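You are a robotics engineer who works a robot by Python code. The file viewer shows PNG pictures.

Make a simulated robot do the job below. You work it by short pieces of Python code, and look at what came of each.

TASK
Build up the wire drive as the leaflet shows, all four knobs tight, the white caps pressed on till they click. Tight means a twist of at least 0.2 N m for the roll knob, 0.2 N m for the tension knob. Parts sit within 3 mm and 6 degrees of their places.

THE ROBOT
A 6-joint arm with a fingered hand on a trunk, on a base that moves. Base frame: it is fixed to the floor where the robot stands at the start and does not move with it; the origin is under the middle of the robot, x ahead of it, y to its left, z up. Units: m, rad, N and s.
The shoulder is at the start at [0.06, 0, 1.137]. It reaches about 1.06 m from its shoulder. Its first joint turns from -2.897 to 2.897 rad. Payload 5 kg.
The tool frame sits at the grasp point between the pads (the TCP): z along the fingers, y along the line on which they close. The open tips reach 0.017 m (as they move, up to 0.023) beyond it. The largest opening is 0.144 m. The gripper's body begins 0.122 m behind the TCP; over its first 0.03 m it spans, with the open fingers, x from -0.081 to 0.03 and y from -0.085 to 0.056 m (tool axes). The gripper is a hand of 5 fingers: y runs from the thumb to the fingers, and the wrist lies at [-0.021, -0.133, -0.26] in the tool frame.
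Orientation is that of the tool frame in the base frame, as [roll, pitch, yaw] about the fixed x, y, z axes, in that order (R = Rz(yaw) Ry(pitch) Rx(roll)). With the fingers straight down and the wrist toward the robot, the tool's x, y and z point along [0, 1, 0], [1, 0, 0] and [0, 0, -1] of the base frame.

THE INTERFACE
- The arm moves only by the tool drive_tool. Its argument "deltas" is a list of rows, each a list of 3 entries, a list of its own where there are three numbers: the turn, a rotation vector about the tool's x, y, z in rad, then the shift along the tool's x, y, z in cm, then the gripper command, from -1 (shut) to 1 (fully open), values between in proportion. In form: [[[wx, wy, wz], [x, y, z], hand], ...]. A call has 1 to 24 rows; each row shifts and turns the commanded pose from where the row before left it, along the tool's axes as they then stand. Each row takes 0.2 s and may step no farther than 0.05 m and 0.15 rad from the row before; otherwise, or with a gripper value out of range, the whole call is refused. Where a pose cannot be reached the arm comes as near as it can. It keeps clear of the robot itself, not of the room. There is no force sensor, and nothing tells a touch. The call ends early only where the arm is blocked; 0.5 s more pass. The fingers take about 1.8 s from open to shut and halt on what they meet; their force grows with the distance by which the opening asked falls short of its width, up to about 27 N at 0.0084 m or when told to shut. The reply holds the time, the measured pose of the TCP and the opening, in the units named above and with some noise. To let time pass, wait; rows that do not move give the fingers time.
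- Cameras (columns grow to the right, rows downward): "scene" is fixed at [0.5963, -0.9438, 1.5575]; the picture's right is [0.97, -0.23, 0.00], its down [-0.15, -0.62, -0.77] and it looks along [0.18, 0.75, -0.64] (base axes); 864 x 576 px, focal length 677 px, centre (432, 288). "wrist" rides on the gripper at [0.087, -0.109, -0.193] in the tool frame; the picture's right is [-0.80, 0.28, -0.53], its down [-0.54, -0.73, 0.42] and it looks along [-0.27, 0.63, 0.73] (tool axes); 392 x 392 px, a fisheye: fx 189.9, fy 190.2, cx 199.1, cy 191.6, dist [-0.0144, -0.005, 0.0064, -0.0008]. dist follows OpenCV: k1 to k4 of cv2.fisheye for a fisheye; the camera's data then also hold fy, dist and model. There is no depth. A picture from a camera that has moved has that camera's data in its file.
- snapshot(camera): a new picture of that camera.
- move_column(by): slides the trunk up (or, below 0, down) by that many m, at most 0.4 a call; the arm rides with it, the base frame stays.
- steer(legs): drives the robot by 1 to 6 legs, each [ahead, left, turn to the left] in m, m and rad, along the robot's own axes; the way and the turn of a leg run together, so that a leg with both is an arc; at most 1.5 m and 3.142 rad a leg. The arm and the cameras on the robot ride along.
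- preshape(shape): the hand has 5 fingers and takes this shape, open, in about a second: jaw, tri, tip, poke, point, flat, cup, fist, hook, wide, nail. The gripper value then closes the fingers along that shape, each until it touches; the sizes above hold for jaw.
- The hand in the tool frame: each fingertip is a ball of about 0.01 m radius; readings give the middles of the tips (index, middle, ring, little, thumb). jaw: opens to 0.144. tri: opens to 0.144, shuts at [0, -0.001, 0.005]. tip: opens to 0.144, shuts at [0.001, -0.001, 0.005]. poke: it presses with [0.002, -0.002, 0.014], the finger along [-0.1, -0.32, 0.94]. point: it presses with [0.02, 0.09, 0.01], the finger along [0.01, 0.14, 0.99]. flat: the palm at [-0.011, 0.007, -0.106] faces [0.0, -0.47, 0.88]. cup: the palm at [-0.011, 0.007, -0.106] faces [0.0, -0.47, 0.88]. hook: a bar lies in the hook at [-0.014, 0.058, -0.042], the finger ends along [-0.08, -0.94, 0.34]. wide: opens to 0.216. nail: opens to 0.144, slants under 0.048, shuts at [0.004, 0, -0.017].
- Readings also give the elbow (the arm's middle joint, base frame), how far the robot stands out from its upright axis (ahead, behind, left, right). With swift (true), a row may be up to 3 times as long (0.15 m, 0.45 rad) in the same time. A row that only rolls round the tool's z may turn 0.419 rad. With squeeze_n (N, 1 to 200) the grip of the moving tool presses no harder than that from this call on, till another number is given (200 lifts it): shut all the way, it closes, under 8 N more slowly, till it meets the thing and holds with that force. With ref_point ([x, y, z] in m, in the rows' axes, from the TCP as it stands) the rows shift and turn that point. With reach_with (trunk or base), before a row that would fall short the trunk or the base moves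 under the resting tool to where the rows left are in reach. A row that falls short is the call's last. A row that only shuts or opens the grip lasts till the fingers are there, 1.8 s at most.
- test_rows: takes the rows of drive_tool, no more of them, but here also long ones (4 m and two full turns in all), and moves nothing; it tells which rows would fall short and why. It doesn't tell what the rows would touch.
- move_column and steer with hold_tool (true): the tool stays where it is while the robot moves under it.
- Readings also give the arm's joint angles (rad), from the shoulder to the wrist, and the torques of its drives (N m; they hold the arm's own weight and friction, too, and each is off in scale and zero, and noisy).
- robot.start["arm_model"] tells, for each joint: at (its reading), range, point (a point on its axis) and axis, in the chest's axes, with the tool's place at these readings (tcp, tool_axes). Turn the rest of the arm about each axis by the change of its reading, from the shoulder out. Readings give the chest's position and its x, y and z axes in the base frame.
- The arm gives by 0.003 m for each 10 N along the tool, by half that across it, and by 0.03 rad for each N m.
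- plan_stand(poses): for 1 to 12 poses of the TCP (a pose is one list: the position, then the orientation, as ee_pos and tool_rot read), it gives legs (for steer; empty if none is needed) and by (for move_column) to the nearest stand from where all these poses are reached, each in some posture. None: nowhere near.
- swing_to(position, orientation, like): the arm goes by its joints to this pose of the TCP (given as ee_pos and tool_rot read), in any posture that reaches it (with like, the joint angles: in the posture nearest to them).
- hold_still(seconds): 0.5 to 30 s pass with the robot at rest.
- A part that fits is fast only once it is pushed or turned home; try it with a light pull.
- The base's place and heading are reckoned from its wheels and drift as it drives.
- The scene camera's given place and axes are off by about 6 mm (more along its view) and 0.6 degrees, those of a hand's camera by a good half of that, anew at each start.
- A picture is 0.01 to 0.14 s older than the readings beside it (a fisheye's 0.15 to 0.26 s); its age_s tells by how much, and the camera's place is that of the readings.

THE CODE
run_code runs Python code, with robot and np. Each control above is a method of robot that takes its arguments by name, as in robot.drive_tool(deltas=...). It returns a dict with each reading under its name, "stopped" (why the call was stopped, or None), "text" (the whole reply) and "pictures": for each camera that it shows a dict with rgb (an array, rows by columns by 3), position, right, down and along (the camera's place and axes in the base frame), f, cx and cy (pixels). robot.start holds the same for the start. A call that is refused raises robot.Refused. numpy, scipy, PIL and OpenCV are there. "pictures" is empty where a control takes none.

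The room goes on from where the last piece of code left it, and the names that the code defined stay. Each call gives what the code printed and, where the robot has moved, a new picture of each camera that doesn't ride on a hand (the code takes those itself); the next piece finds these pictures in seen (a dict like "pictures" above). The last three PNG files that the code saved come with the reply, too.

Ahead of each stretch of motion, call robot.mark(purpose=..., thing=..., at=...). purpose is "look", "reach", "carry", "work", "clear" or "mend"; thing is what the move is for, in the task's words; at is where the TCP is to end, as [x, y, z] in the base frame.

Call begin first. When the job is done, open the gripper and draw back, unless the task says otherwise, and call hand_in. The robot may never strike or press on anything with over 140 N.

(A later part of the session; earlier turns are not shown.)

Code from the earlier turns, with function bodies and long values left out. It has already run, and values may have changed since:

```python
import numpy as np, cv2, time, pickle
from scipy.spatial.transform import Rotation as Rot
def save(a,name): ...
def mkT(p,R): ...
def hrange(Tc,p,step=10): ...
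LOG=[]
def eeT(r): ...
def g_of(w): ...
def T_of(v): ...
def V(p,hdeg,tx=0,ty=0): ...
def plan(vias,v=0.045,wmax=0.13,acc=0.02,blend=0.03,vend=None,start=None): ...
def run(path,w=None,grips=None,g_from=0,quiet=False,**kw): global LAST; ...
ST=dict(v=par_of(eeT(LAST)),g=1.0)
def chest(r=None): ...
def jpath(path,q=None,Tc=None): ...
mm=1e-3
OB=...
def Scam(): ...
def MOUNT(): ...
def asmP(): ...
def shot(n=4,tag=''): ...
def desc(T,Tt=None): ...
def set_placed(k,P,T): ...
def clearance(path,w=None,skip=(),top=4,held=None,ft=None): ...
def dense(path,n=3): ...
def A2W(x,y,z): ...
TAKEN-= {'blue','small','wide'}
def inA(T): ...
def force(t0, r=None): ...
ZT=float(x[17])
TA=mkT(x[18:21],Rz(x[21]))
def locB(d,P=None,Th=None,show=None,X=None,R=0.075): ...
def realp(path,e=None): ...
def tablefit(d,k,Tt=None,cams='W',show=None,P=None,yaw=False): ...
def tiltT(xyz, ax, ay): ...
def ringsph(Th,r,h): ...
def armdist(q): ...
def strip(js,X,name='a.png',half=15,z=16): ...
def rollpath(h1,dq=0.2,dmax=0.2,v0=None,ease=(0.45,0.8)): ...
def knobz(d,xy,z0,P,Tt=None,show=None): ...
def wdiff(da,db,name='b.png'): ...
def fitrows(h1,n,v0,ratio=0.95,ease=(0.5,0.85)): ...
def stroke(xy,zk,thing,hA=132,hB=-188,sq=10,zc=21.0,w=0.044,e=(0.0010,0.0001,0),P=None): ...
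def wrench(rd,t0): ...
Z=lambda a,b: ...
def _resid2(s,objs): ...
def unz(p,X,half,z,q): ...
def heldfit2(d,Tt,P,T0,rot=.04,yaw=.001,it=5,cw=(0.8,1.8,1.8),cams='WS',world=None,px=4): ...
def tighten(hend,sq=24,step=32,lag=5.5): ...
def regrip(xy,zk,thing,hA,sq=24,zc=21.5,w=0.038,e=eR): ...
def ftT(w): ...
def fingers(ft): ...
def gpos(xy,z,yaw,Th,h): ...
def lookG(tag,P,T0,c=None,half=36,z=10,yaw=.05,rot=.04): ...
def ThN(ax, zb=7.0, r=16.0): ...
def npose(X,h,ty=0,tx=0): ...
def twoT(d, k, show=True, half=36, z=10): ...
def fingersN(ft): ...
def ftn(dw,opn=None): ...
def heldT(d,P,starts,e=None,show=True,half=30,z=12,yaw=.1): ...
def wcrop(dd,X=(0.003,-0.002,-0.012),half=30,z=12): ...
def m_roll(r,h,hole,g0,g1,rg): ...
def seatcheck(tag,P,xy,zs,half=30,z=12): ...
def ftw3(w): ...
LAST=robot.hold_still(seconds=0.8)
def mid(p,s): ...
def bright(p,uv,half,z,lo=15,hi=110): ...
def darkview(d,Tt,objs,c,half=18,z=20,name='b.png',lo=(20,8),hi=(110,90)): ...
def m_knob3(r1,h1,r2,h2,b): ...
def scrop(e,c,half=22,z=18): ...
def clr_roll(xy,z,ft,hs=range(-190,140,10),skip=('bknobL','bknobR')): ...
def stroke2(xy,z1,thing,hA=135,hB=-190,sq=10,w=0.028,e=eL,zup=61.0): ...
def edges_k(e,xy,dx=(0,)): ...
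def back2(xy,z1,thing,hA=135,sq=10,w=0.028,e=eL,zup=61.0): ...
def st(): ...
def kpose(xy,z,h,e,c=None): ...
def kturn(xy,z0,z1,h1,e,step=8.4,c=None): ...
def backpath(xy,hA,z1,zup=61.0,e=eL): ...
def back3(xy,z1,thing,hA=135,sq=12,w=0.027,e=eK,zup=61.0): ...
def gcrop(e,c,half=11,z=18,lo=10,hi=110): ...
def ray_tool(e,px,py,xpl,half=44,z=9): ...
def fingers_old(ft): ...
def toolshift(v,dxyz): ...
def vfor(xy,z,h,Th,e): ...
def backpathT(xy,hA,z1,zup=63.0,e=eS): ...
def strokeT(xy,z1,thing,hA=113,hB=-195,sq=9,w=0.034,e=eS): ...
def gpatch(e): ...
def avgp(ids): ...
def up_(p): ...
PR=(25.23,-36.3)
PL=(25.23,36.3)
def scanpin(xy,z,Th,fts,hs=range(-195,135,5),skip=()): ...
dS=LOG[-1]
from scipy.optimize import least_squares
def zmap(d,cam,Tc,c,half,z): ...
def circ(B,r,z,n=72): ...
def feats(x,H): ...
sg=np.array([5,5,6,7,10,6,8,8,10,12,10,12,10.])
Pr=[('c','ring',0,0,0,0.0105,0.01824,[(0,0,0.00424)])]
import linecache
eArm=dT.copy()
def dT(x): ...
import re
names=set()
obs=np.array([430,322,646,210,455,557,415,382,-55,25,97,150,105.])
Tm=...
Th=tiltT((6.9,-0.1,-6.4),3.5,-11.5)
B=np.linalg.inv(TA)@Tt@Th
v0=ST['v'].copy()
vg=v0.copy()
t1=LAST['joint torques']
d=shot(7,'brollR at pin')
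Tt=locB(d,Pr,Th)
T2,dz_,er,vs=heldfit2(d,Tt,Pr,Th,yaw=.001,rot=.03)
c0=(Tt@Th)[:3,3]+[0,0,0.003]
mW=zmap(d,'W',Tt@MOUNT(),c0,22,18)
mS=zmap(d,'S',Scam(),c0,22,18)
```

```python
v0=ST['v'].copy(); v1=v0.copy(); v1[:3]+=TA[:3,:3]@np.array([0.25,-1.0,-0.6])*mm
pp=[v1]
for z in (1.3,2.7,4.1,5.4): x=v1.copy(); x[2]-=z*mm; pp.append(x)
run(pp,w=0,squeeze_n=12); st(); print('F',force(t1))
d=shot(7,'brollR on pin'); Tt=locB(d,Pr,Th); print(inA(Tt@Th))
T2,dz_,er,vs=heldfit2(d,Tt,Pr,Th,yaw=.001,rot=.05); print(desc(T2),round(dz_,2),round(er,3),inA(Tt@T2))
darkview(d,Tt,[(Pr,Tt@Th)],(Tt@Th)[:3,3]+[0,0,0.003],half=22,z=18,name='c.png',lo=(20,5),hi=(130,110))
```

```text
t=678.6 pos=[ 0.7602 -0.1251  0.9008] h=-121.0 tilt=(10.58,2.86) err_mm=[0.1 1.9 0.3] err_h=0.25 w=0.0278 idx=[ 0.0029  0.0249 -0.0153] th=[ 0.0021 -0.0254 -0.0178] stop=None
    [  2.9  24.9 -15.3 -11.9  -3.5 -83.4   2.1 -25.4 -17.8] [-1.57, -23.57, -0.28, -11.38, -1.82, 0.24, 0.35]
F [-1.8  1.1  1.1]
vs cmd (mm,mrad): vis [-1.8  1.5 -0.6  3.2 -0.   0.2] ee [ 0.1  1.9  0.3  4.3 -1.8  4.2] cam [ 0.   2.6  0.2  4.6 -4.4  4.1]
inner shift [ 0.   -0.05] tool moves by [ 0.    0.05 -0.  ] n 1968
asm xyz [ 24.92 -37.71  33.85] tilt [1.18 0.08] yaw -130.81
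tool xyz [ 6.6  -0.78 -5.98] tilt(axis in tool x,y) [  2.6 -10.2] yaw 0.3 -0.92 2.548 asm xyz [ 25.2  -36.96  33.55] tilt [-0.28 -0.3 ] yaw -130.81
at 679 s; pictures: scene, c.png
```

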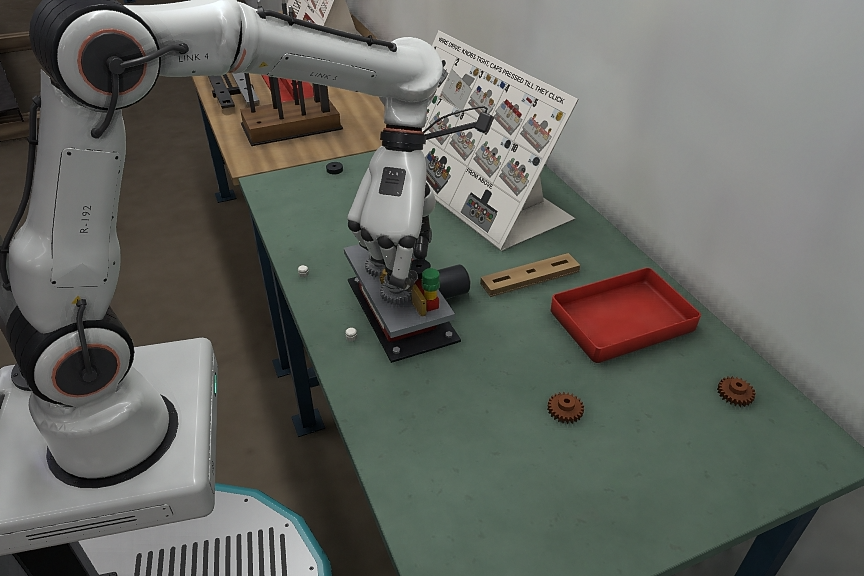

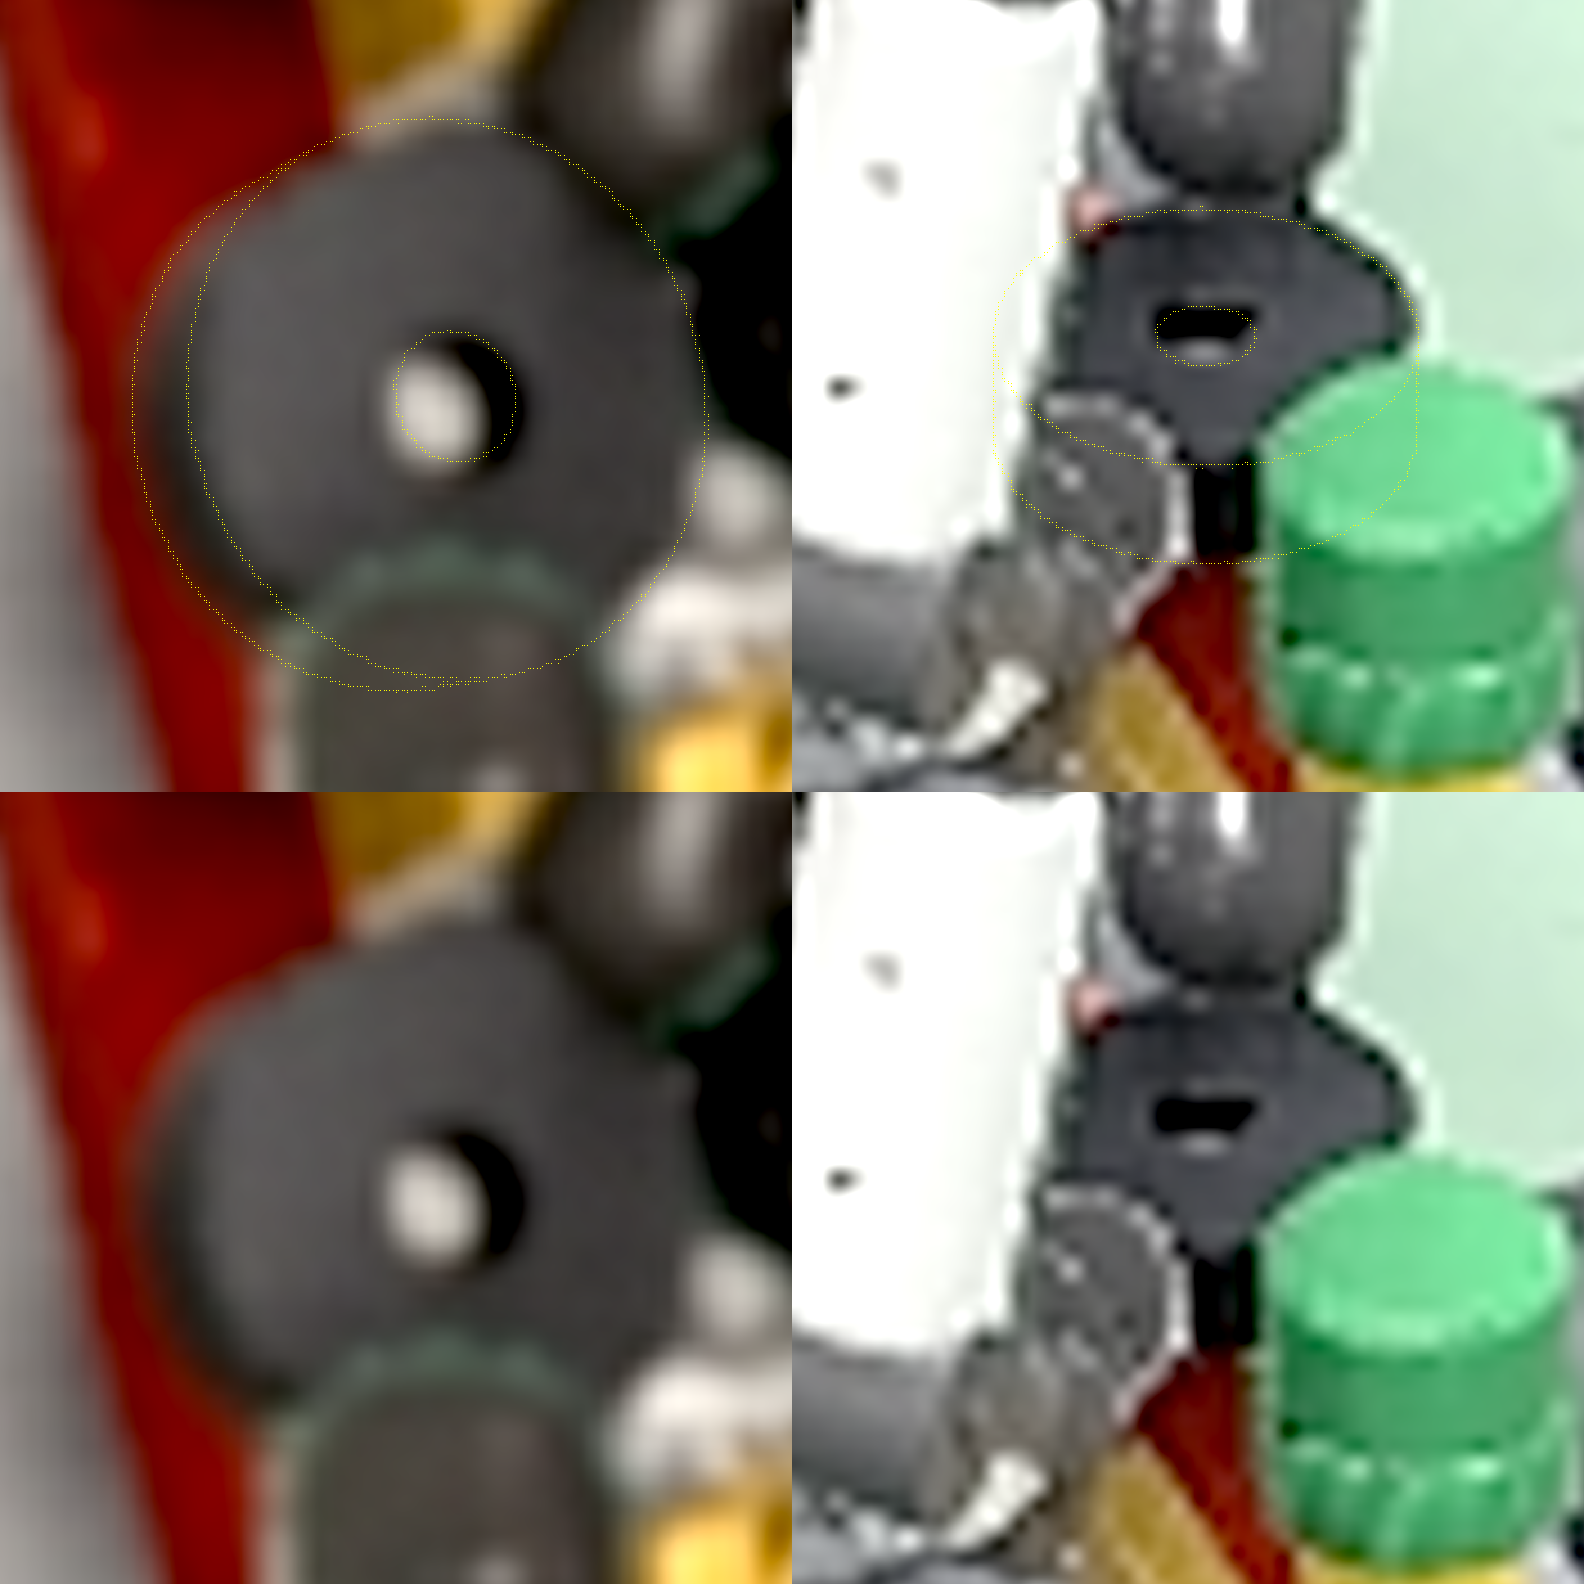

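```python
robot.mark(purpose='clear',thing='black roller',at=ST['v'][:3].tolist())
v0=ST['v'].copy(); v1=v0.copy(); v1[2]+=0.001
run([v0,v1],w=0.041); st()
d=seatcheck('brollR released',Pr,PR,[19.6,24,30],half=28,z=13)
```

```text
t=680.3 pos=[ 0.7606 -0.1254  0.9012] h=-121.0 tilt=(10.58,2.86) err_mm=[ 0.5  1.6 -0.3] err_h=0.25 w=0.0408 idx=[ 0.0022  0.0301 -0.0165] th=[ 0.0022 -0.0318 -0.0184] stop=None
    [  2.2  30.1 -16.5 -12.8  -6.3 -66.7   2.2 -31.8 -18.4] [-2.21, -23.07, -0.17, -10.89, -1.33, 0.72, 0.19]
vs cmd (mm,mrad): vis [-1.3  1.5 -1.9  4.  -0.4  0.6] ee [ 0.5  1.6 -0.3  4.3 -1.8  4.2] cam [ 0.5  2.3 -0.5  4.9 -4.4  4.5]
inner shift [ 0.09 -0.4 ] tool moves by [ 0.1   0.39 -0.08] n 2779
asm xyz [ 25.32 -36.29  20.69] tilt [0.07 0.2 ] yaw -0.00 -0.11 2.54
asm xyz [ 25.21 -36.32  20.67] tilt [-0.3   0.31] yaw 0.00 -0.23 2.59
asm xyz [ 25.24 -36.54  21.76] tilt [0.69 3.29] yaw -0.02 -0.76 2.78
at 680 s; pictures: scene, b.png
```

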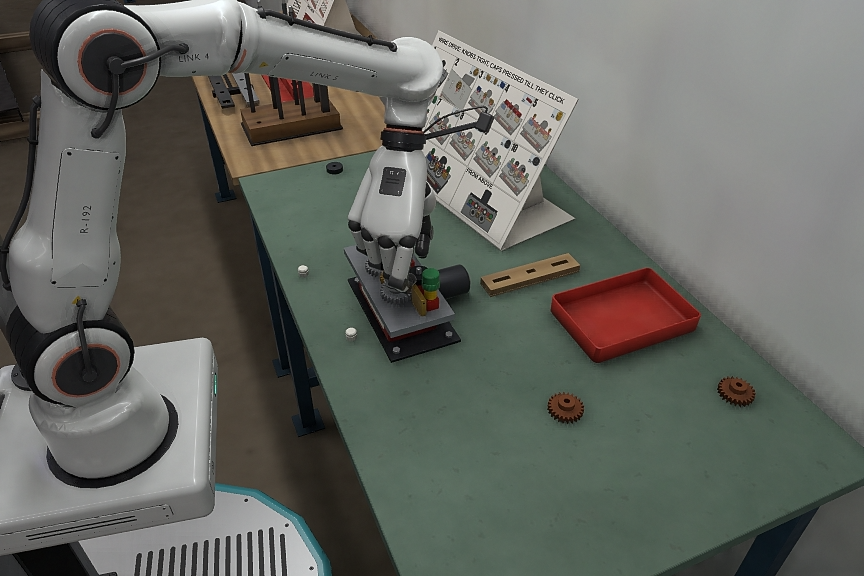

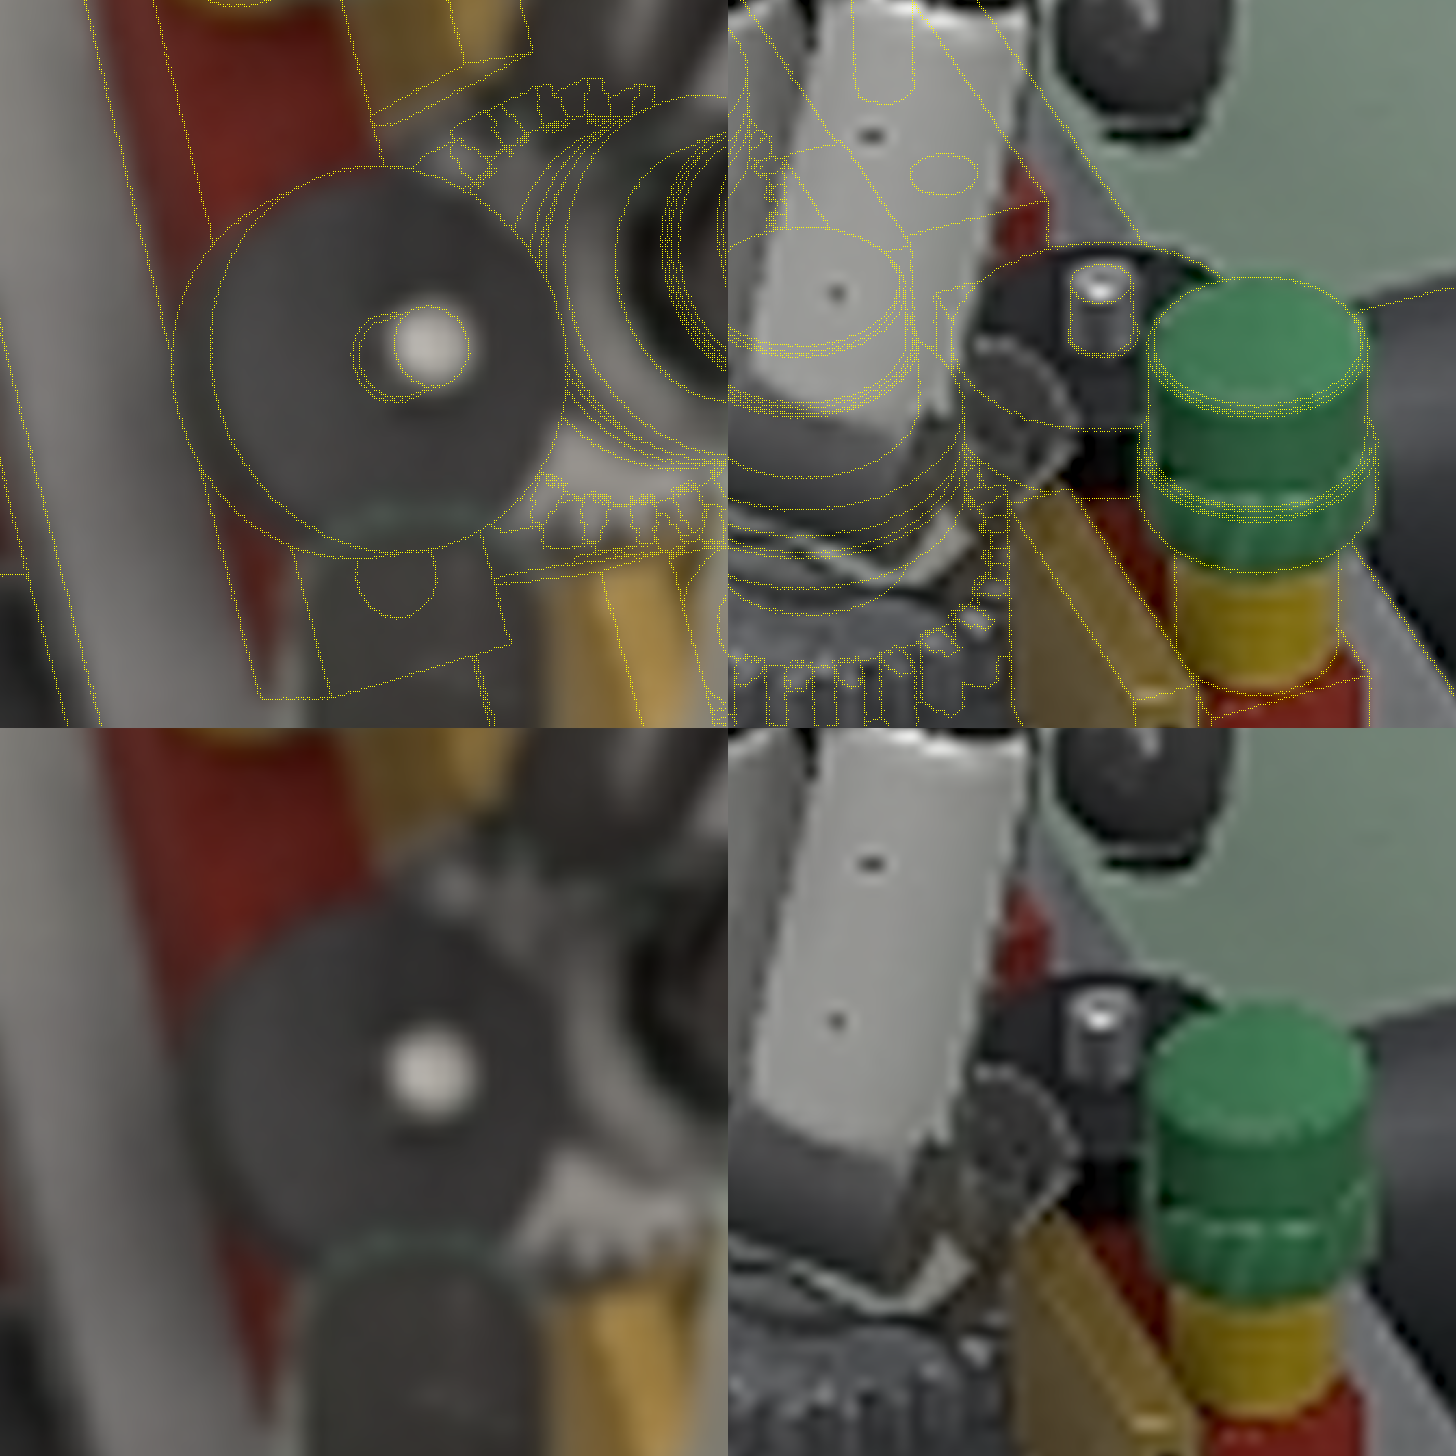

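```python
set_placed('brollR',Pr,mkT([PR[0]*mm,PR[1]*mm,0.0207],np.eye(3)))
o=OB['brollL']; X=np.array([o[1],o[2]+0.004,ZT-0.0028]); print(hrange(chest(),X))
for h in (-60,-30,0,20,40):
    v=npose(X,h); J=jpath(plan([ST['v']+[0,0,0.08,0,0,0],v])); print(h,np.round(J[-1],2),clearance([v],ft=ftn(0.018),skip=('brollL','table'),top=2))
for e in LOG:
    if e['cmd'][1]>0.2 and e['cmd'][2]<0.83: print(e['tag'],np.round(e['cmd'][:3],4),round(np.degrees(e['cmd'][3])),np.round((np.array(e['rd']['ee_pos'])-e['cmd'][:3])*1000,1))
dS=LOG[-1]; save(scrop(dS,X,half=60,z=7),'b.png')
```

```text
[[-30, 130]]
-60 [-1.21  1.26  0.    0.4  -1.24  2.24  1.45  0.  ] [('leaflet', 90.2, 'F_i2', 0), ('capL', 289.1, 'palm', 0)]
-30 [-1.23  1.18  0.    0.54 -1.24  1.88  1.19  1.  ] [('leaflet', 53.0, 'F_i2', 0), ('capL', 288.7, 'palm', 0)]
0 [-1.2   0.87  0.    1.11 -1.04  1.2   1.2   1.  ] [('leaflet', 31.0, 'F_i2', 0), ('plate', 295.3, 'palm', 0)]
20 [-1.15  0.76  0.    1.29 -0.92  0.85  1.01  1.  ] [('leaflet', 33.6, 'F_i2', 0), ('capL', 297.4, 'palm', 0)]
40 [-1.08  0.71  0.    1.38 -0.63  0.57  0.6   1.  ] [('leaflet', 56.1, 'F_i2', 0), ('capL', 286.0, 'wrist', 0)]
Traceback (most recent call last):
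  File "code372", line 6, in <module>
    if e['cmd'][1]>0.2 and e['cmd'][2]<0.83: print(e['tag'],np.round(e['cmd'][:3],4),round(np.degrees(e['cmd'][3])),np.round((np.array(e['rd']['ee_pos'])-e['cmd'][:3])*1000,1))
       ~^^^^^^^
KeyError: 'cmd'
at 680 s; pictures: none, as the robot has not moved
```

```python
eT=np.array([0.001,0.0,0.001]); vpick=npose(X-eT,10); vh=vpick.copy(); vh[2]+=0.030
v0=ST['v'].copy(); v1=v0.copy(); v1[2]+=0.050; v1[4:]*=0.5
v2=V([0.745,-0.03,ZT+0.185],-92); v3=V([0.70,0.30,ZT+0.10],-12)
path=plan([v1,v2,v3,vh],blend=0.015)
print(len(path),clearance(realp(dense(path),eArm*0+[0,0.0015,0]),ft=ftn(0.018),top=4)); J=jpath(path); print(J[:,7].min(),np.abs(np.diff(J[:,:7],axis=0)).max())
assert J[:,7].min()>0
robot.mark(purpose='reach',thing='black roller',at=vpick[:3].tolist())
run(path,grips=[g_of(0.041)]*4+[g_of(0.047)]*(len(path)-4)); st()
d=shot(7,'over brollL'); OB['brollL'][2]+=0.003
Te,Tb,B=twoT(d,'brollL')
```

```text
21 [('wideg', 0.2, 'F_i0', 0), ('bknobRk3', 2.4, 'F_c', 0), ('bknobRk2', 3.2, 'F_c', 0), ('rollRru', 4.0, 'F_i0', 0)]
1.0 0.20656119762788872
t=685.2 pos=[0.6879 0.398  0.8223] h=10.2 tilt=(0.03,-0.11) err_mm=[-1.4  0.3  1.1] err_h=0.15 w=0.0443 idx=[ 0.0017  0.0342 -0.0161] th=[ 0.0019 -0.0352 -0.0179] stop=None
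    [  1.7  34.2 -16.1 -12.8  -6.3 -66.7   1.9 -35.2 -17.9] [-1.68, -37.03, -0.29, -13.54, -2.0, -0.9, 0.28]
brollL W [0.6883 0.3997] moved [0.9 0.2] e 1.8
brollL S [0.6876 0.3964] moved [ 0.1 -3.2] e 4.1
X [ 0.6892  0.3993 -0.0014] miss 1.5 tool xyz [ 1.06  1.48 19.18] tilt(axis in tool x,y) [0. 0.] yaw -10.0
at 685 s; pictures: scene, a.png
```

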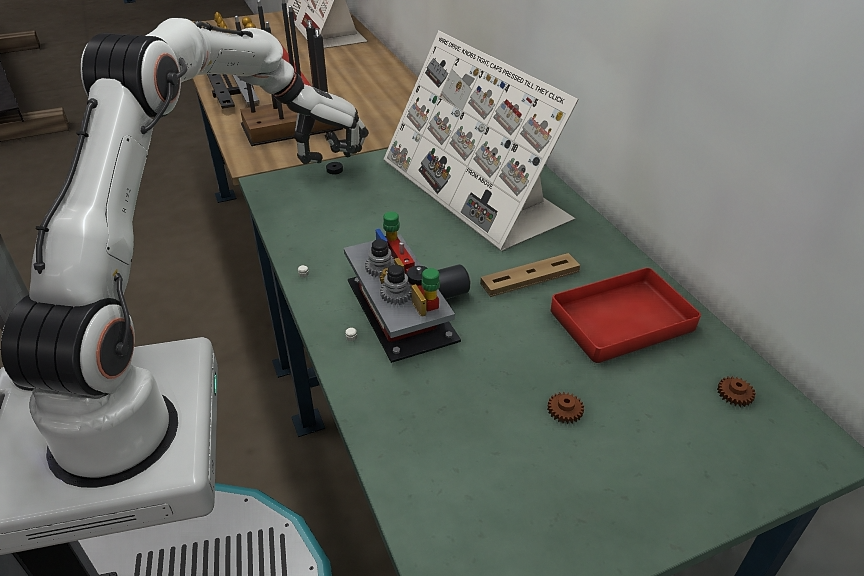

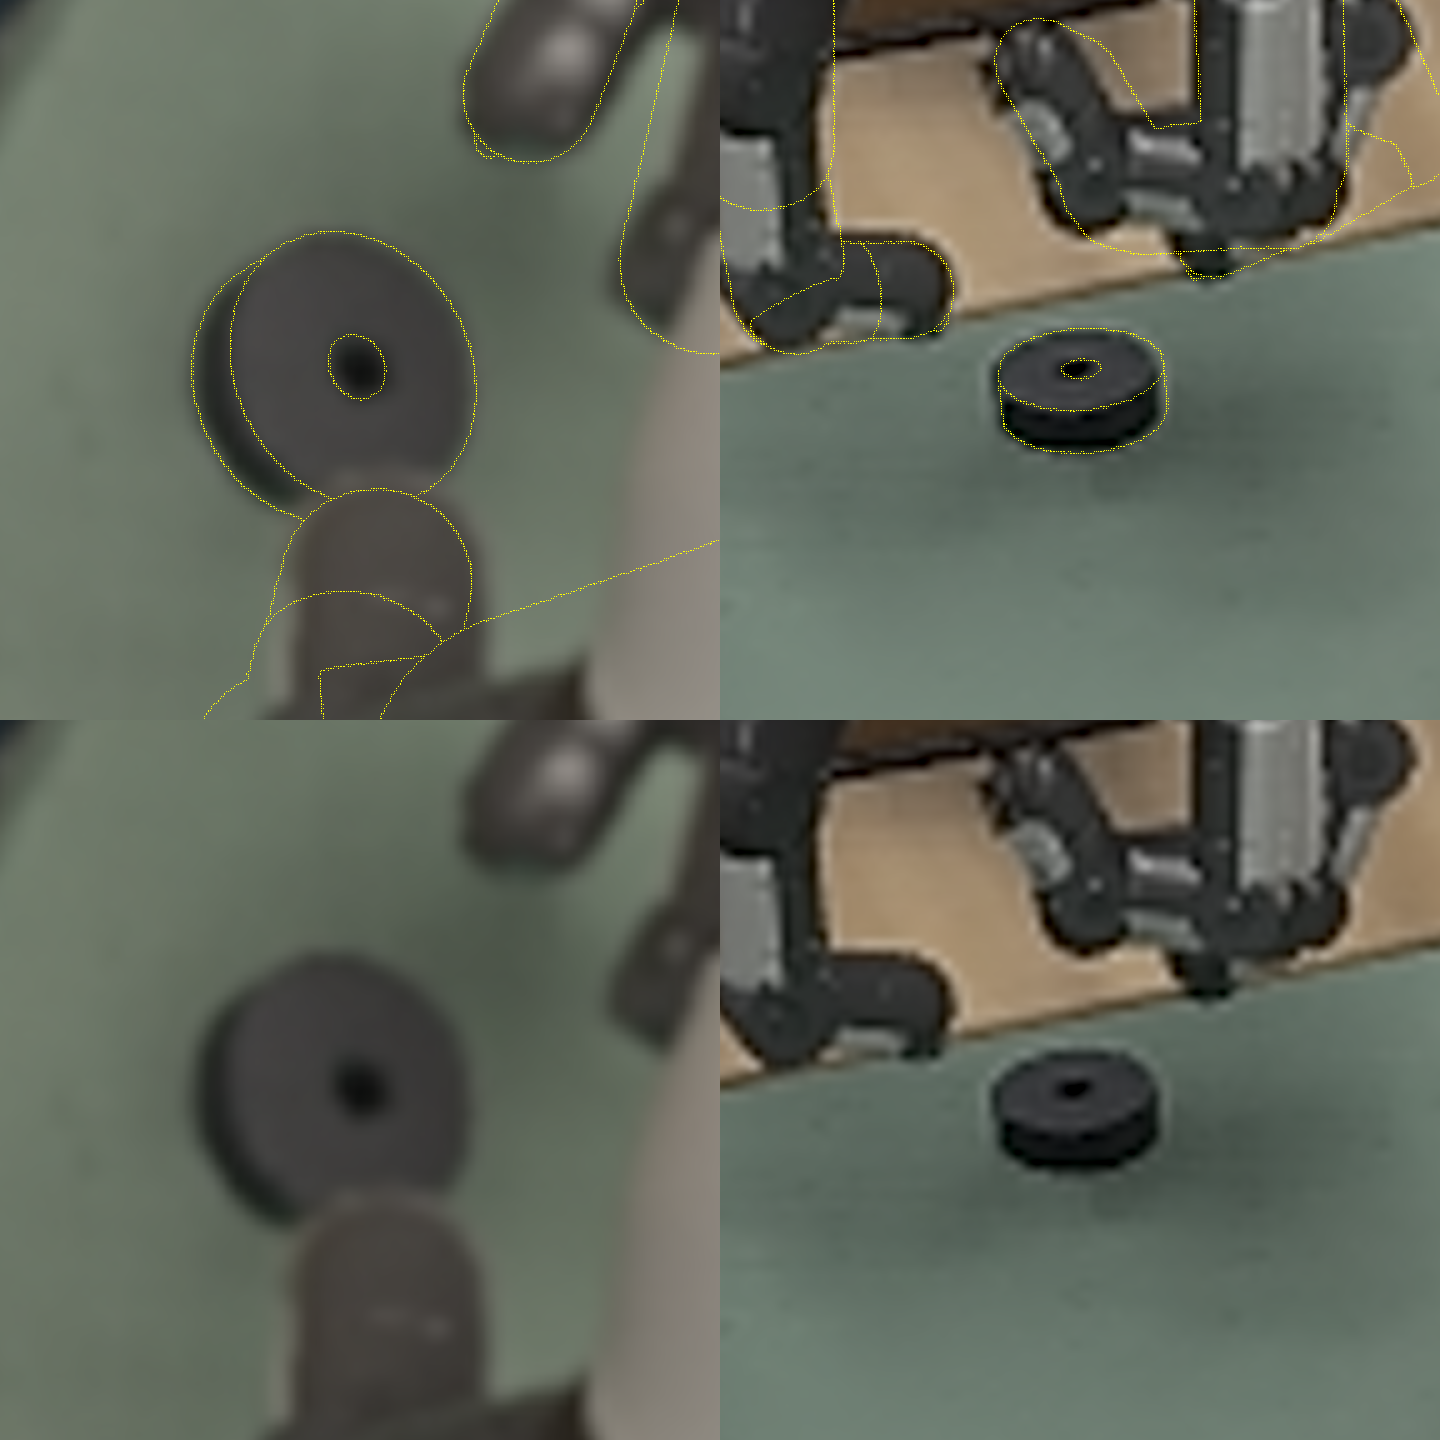

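```python
v0=ST['v'].copy(); dx,dy=0.9-2.6,1.8+1.3
pp=[toolshift(v0,[dx*a,dy*a,z]) for a,z in ((0.5,3),(0.9,9),(1,16),(1,22),(1,25.5),(1,27))]
run(pp,w=0.047,squeeze_n=10); t0=LAST['joint torques']
d=shot(5,'around brollL')
Te=mkT(eeT(d['rd'])[:3,3],T_of(d['cmd'])[:3,:3]); Tw=tablefit(d,'brollL',Tt=Te,cams='W')['W']
cw=(Te@MOUNT())[:3,3]; pw=Tw[:3,3]+[0,0,0.008]; dw=(pw-cw)/(cw[2]-pw[2])
for dz in (0,1.4,2.8): print(dz,(np.linalg.inv(Te)@np.r_[Tw[:3,3]+dw*dz*mm,1])[:3]*1000)
save(np.hstack([wcrop(LOG[[x['tag'] for x in LOG].index('around brollR')]),wcrop(d)]),'b.png')
```

```text
t=686.9 pos=[0.6904 0.3972 0.7952] h=10.2 tilt=(0.03,-0.11) err_mm=[-2.2  0.6  1. ] err_h=0.15 w=0.0443 idx=[ 0.0017  0.0342 -0.0161] th=[ 0.0019 -0.0352 -0.0179] stop=None
brollL W [0.6862 0.4   ] moved [-1.2  0.5] e 1.9
0 [ 3.5217 -3.5985 -9.3325]
1.4 [ 2.86   -2.7583 -7.9325]
2.8 [ 2.1984 -1.9181 -6.5325]
at 687 s; pictures: scene, b.png
```

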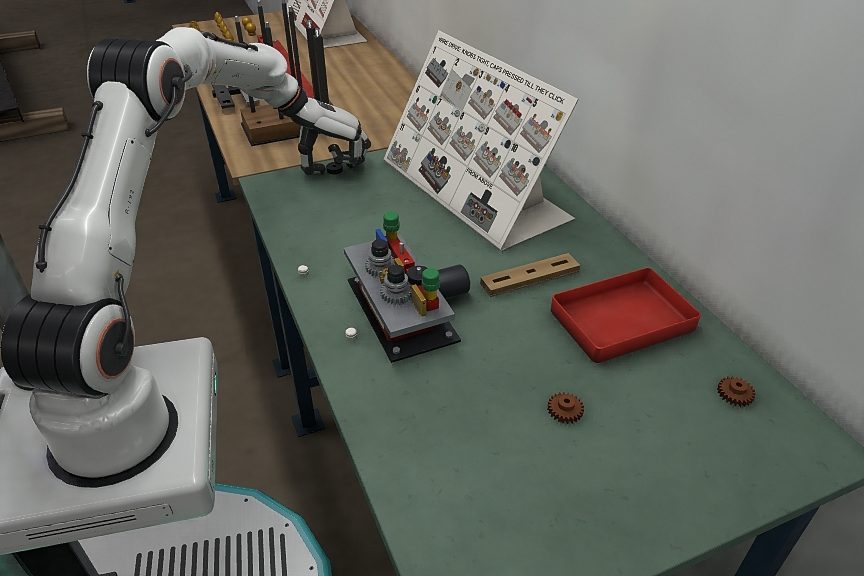

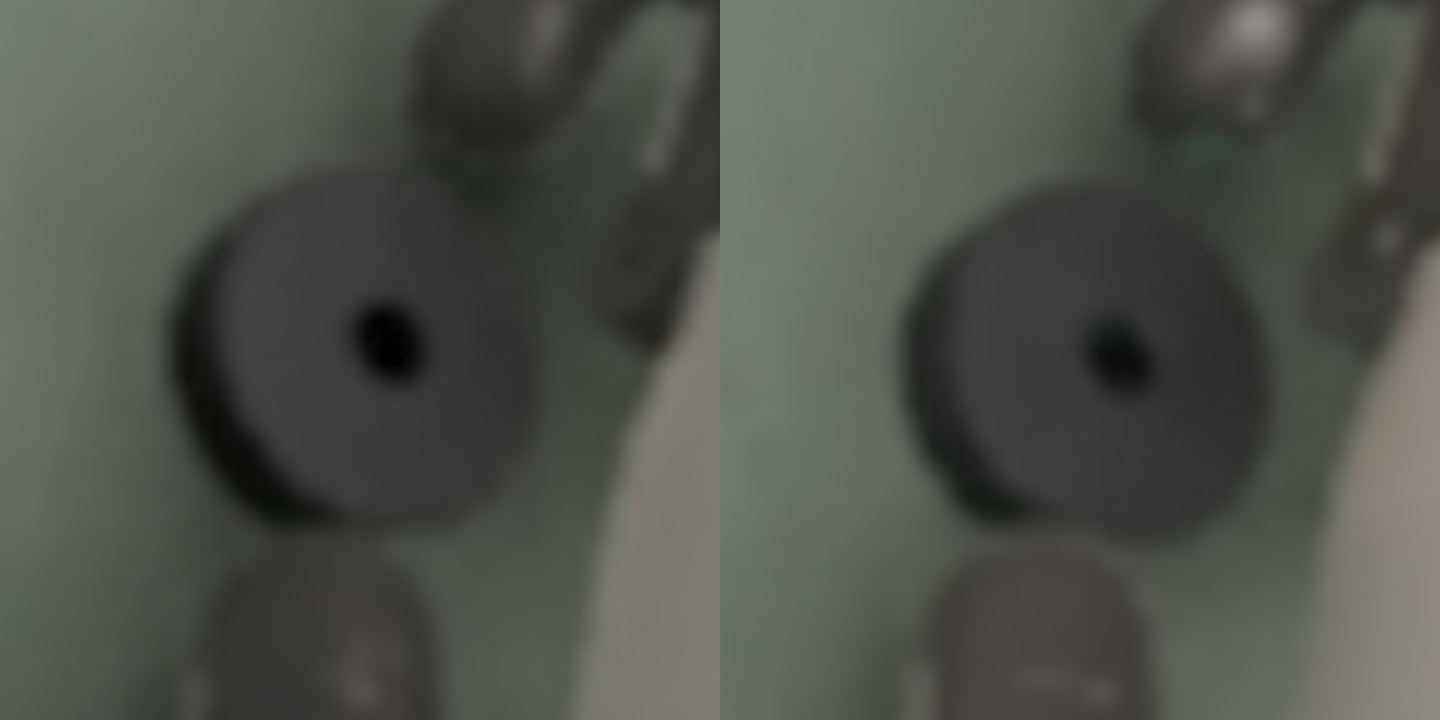

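```python
v1=toolshift(ST['v'],[0,-0.5,3.3]); run([toolshift(ST['v'],[0,-0.3,2.0]),v1],w=0.047,squeeze_n=10); print('F',force(t0))
run([v1]*2,w=0,squeeze_n=10); r=robot.hold_still(seconds=0.8); LAST.update({k:r[k] for k in r if k!='pictures'}); st(); print(LAST['width'],'F',force(t0))
dg=shot(5,'brollL gripped')
robot.mark(purpose='carry',thing='black roller',at=A2W(PL[0],PL[1],25).tolist())
run([toolshift(v1,[0,0,-z]) for z in (2,5,8,12)],w=0,squeeze_n=10); st(); d=shot(5,'brollL lifted')
save(np.hstack([wcrop(dg),wcrop(d)]),'b.png')
save(np.hstack([scrop(e,np.array([0.688,0.397,ZT+0.012]),half=30,z=12) for e in (dg,d)]),'c.png')
```

```text
t=687.6 pos=[0.6906 0.3972 0.7946] h=10.2 tilt=(-0.09,-0.06) err_mm=[-1.5  0.7  3.7] err_h=0.15 w=0.0445 idx=[ 0.0021  0.0327 -0.0167] th=[ 0.0019 -0.0352 -0.0179] stop=None
F [0.2 0.6 3.7]
t=689.7 pos=[0.6899 0.3975 0.7939] h=10.0 tilt=(-0.09,-0.06) err_mm=[-2.2  1.   3. ] err_h=0.04 w=0.0290 idx=[ 0.0035  0.0223 -0.0166] th=[ 0.0025 -0.0292 -0.0176] stop=None
    [  3.5  22.3 -16.6 -11.4  -2.9 -83.2   2.5 -29.2 -17.6] [-2.41, -34.35, -0.2, -11.98, -1.68, -0.56, 0.2]
0.0289 F [ 0.2 -0.1  3.6]
t=691.8 pos=[0.6899 0.3966 0.8036] h=10.0 tilt=(0.03,-0.11) err_mm=[-2.2  0.1  0.7] err_h=0.04 w=0.0284 idx=[ 0.0031  0.023  -0.0164] th=[ 0.0025 -0.0292 -0.0176] stop=None
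    [  3.1  23.  -16.4 -11.4  -2.9 -83.2   2.5 -29.2 -17.6] [-1.9, -37.78, -0.19, -14.0, -2.15, -0.93, 0.32]
at 692 s; pictures: scene, b.png, c.png
```

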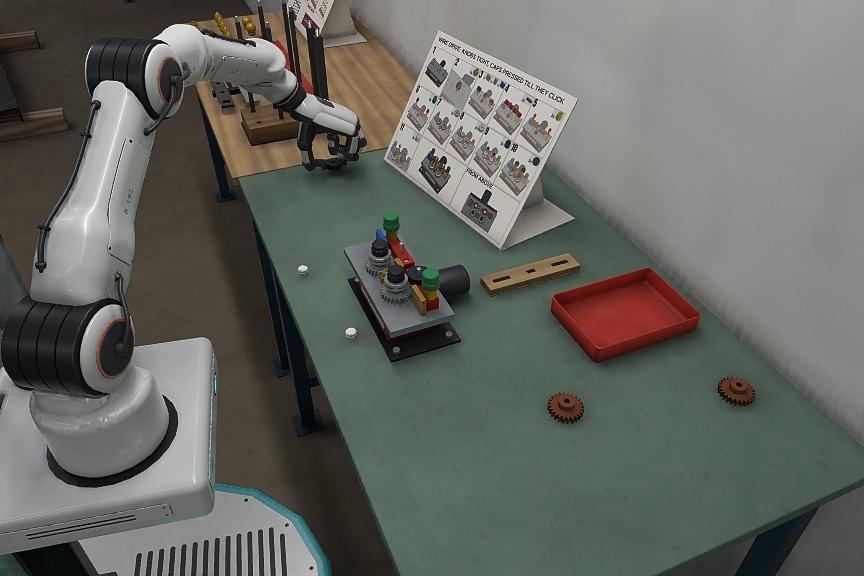

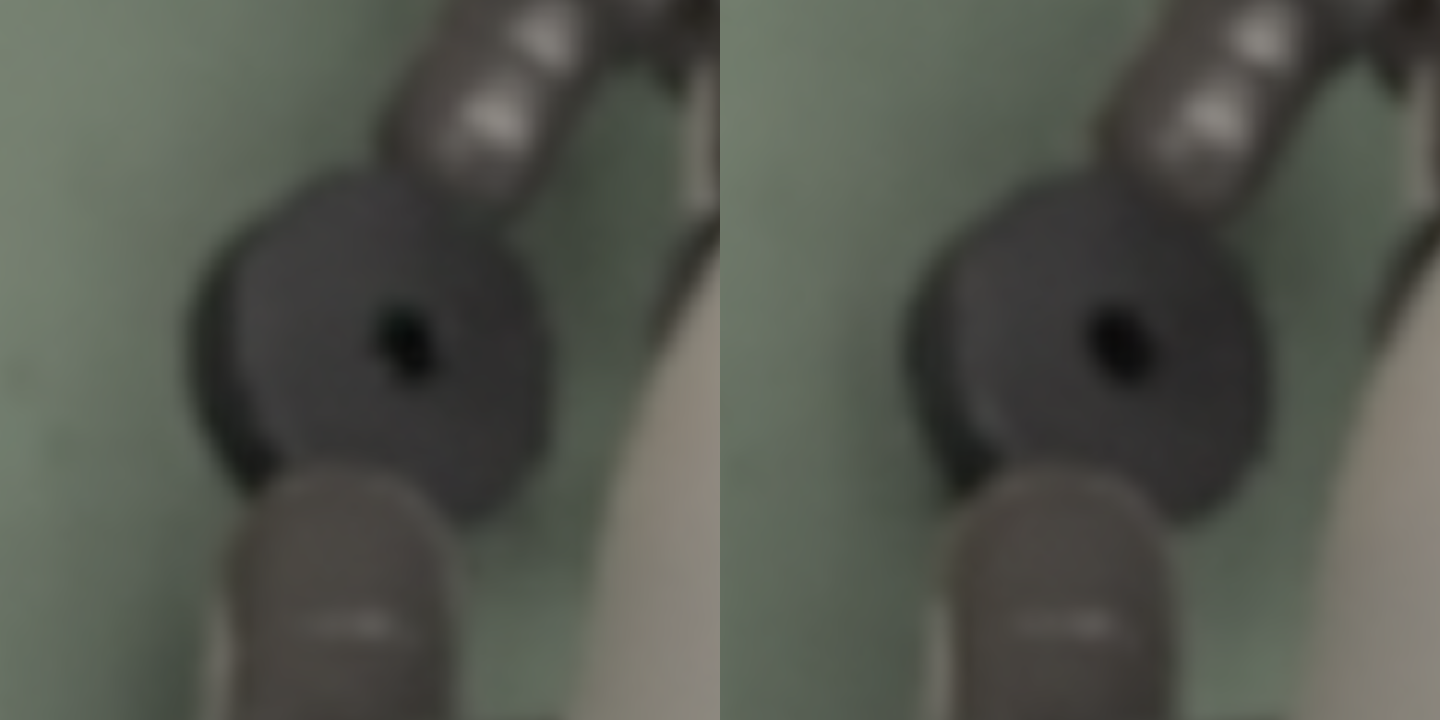

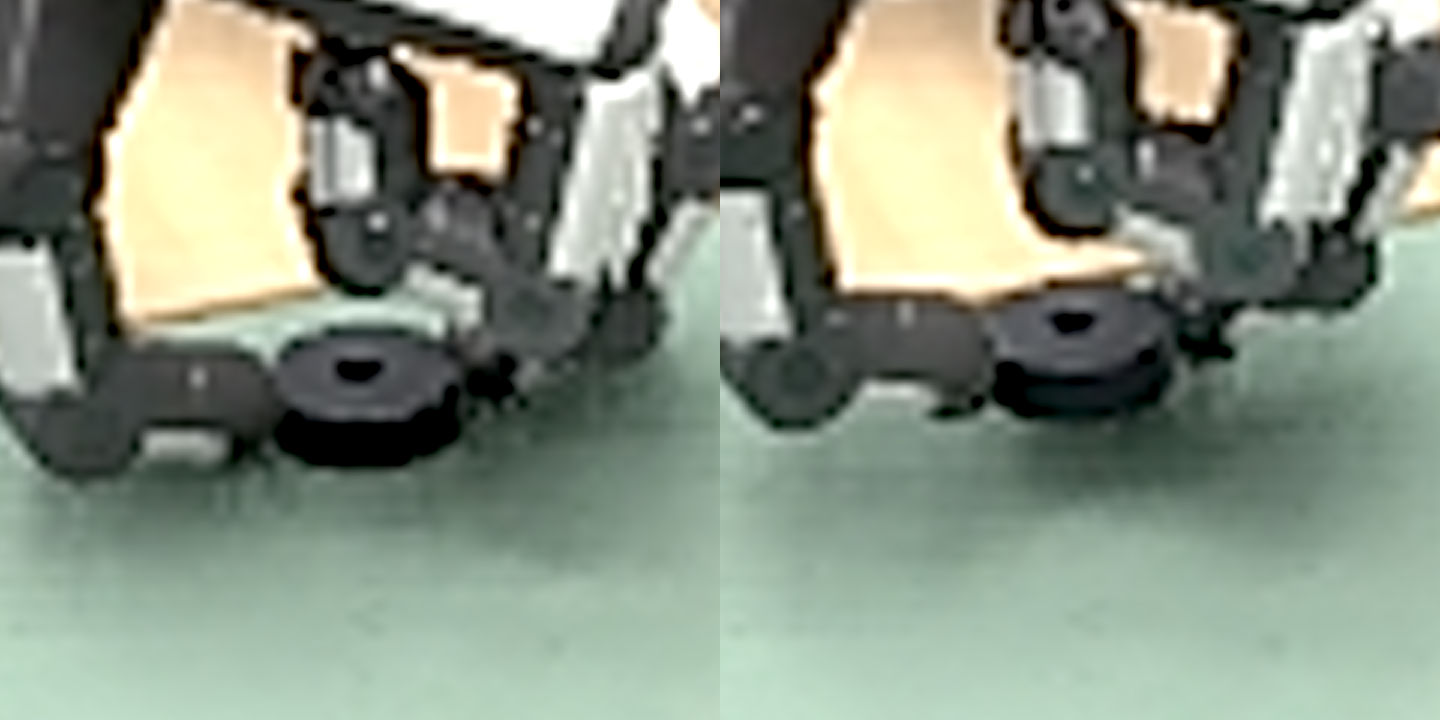

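```python
TAKEN.add('brollL') if isinstance(TAKEN,set) else TAKEN.append('brollL')
ftN=np.array(LAST['fingertips']); Th0=tiltT((3.6,-2.8,-8.3),0,0); eP=np.array([0.001,0.001,0.0005])
o=scanpin(PL,34,Th0,[ftn(0),ftn(0.010)],hs=range(40,75,3)); print(o)
vg=vfor(PL,62,55,Th0,eP); v0=ST['v'].copy()
v1=V([0.70,0.33,ZT+0.085],16); v2=vg.copy(); v2[:3]+=[0.0,0.115,0.035]; v2[3]-=np.radians(8); v3=vg.copy(); v3[:3]+=[0.0,0.015,0.026]
path=plan([v1,v2,v3,vg],blend=0.012,v=0.04)
print(len(path),clearance(realp(dense(path),eP),ft=ftn(0),held=ringsph(Th0,18.2,11),skip=('table',),top=4)); J=jpath(path); print(J[:,7].min(),np.abs(np.diff(J[:,:7],axis=0)).max())
```

```text
[(40, -3.1, 'bknobLk1', 'F_t0'), (43, -1.5, 'bknobLk1', 'F_t0'), (46, 0.1, 'bknobLk1', 'F_t0'), (49, 1.7, 'bknobLk1', 'F_t0'), (52, 2.2, 'smallg', 'F_t0'), (55, 1.9, 'smallg', 'F_t0'), (58, 1.8, 'smallg', 'F_t0'), (61, 1.7, 'smallg', 'F_tn'), (64, 1.7, 'smallg', 'F_tn'), (67, 1.5, 'bknobRk2', 'F_t2'), (70, 1.0, 'bknobRk2', 'F_t2'), (73, -1.2, 'gknobLk1', 'F_i1')]
15 [('gknobLk2', 13.9, 'held', 43), ('gknobLk3', 14.0, 'held', 41), ('bknobLk3', 14.5, 'held', 45), ('bknobLk2', 14.9, 'held', 45)]
1.0 0.31851764543032973
at 692 s; pictures: none, as the robot has not moved
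```

```python
vg=vfor(PL,60,58,Th0,eP); v2=vg.copy(); v2[:3]+=[0.0,0.115,0.037]; v2[3]-=np.radians(6); v3=vg.copy(); v3[:3]+=[0.0,0.015,0.028]
path=plan([v1,v2,v3,vg],blend=0.012,v=0.035); print(len(path),clearance(realp(dense(path),eP),ft=ftn(0),held=ringsph(Th0,18.2,11),skip=('table',),top=2))
robot.mark(purpose='carry',thing='black roller',at=vfor(PL,34,58,Th0,eP)[:3].tolist())
run(path,w=0,squeeze_n=10); st()
d,Tt,Th=lookG('brollL high',Pr,Th0,yaw=.001,half=40,z=9)
darkview(d,Tt,[(Pr,Tt@Th)],(Tt@Th)[:3,3]+[0,0,0.003],half=22,z=18,name='c.png',lo=(20,5),hi=(130,110))
```

```text
17 [('gknobLk2', 12.1, 'F_i0', 51), ('gknobLk3', 12.5, 'F_i0', 51)]
t=695.5 pos=[ 0.7547 -0.0548  0.9257] h=57.9 tilt=(-0.21,0.29) err_mm=[0.4 2.6 1.8] err_h=-0.06 w=0.0280 idx=[ 0.0031  0.023  -0.0164] th=[ 0.0025 -0.0292 -0.0176] stop=None
    [  3.1  23.  -16.4 -11.4  -2.9 -83.2   2.5 -29.2 -17.6] [-2.41, -18.96, -0.28, -14.36, 1.42, -0.04, 0.27]
vs cmd (mm,mrad): vis [ 0.8  2.8  2.4  1.9 -3.5  0.4] ee [ 0.4  2.6  1.8 -1.1 -3.6  5. ] cam [-0.2  1.5  0.5 -0.6 -2.2  4.7]
inner shift [-0.02  0.11] tool moves by [0.02 0.1  0.04] n 4832
tool xyz [ 3.81 -3.25 -8.7 ] tilt(axis in tool x,y) [-0.   1.4] yaw 0.0 dz 1.50 e 1.89
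asm xyz [24.94 38.   62.28] tilt [0.81 0.83] yaw 48.05
at 696 s; pictures: scene, b.png, c.png
```

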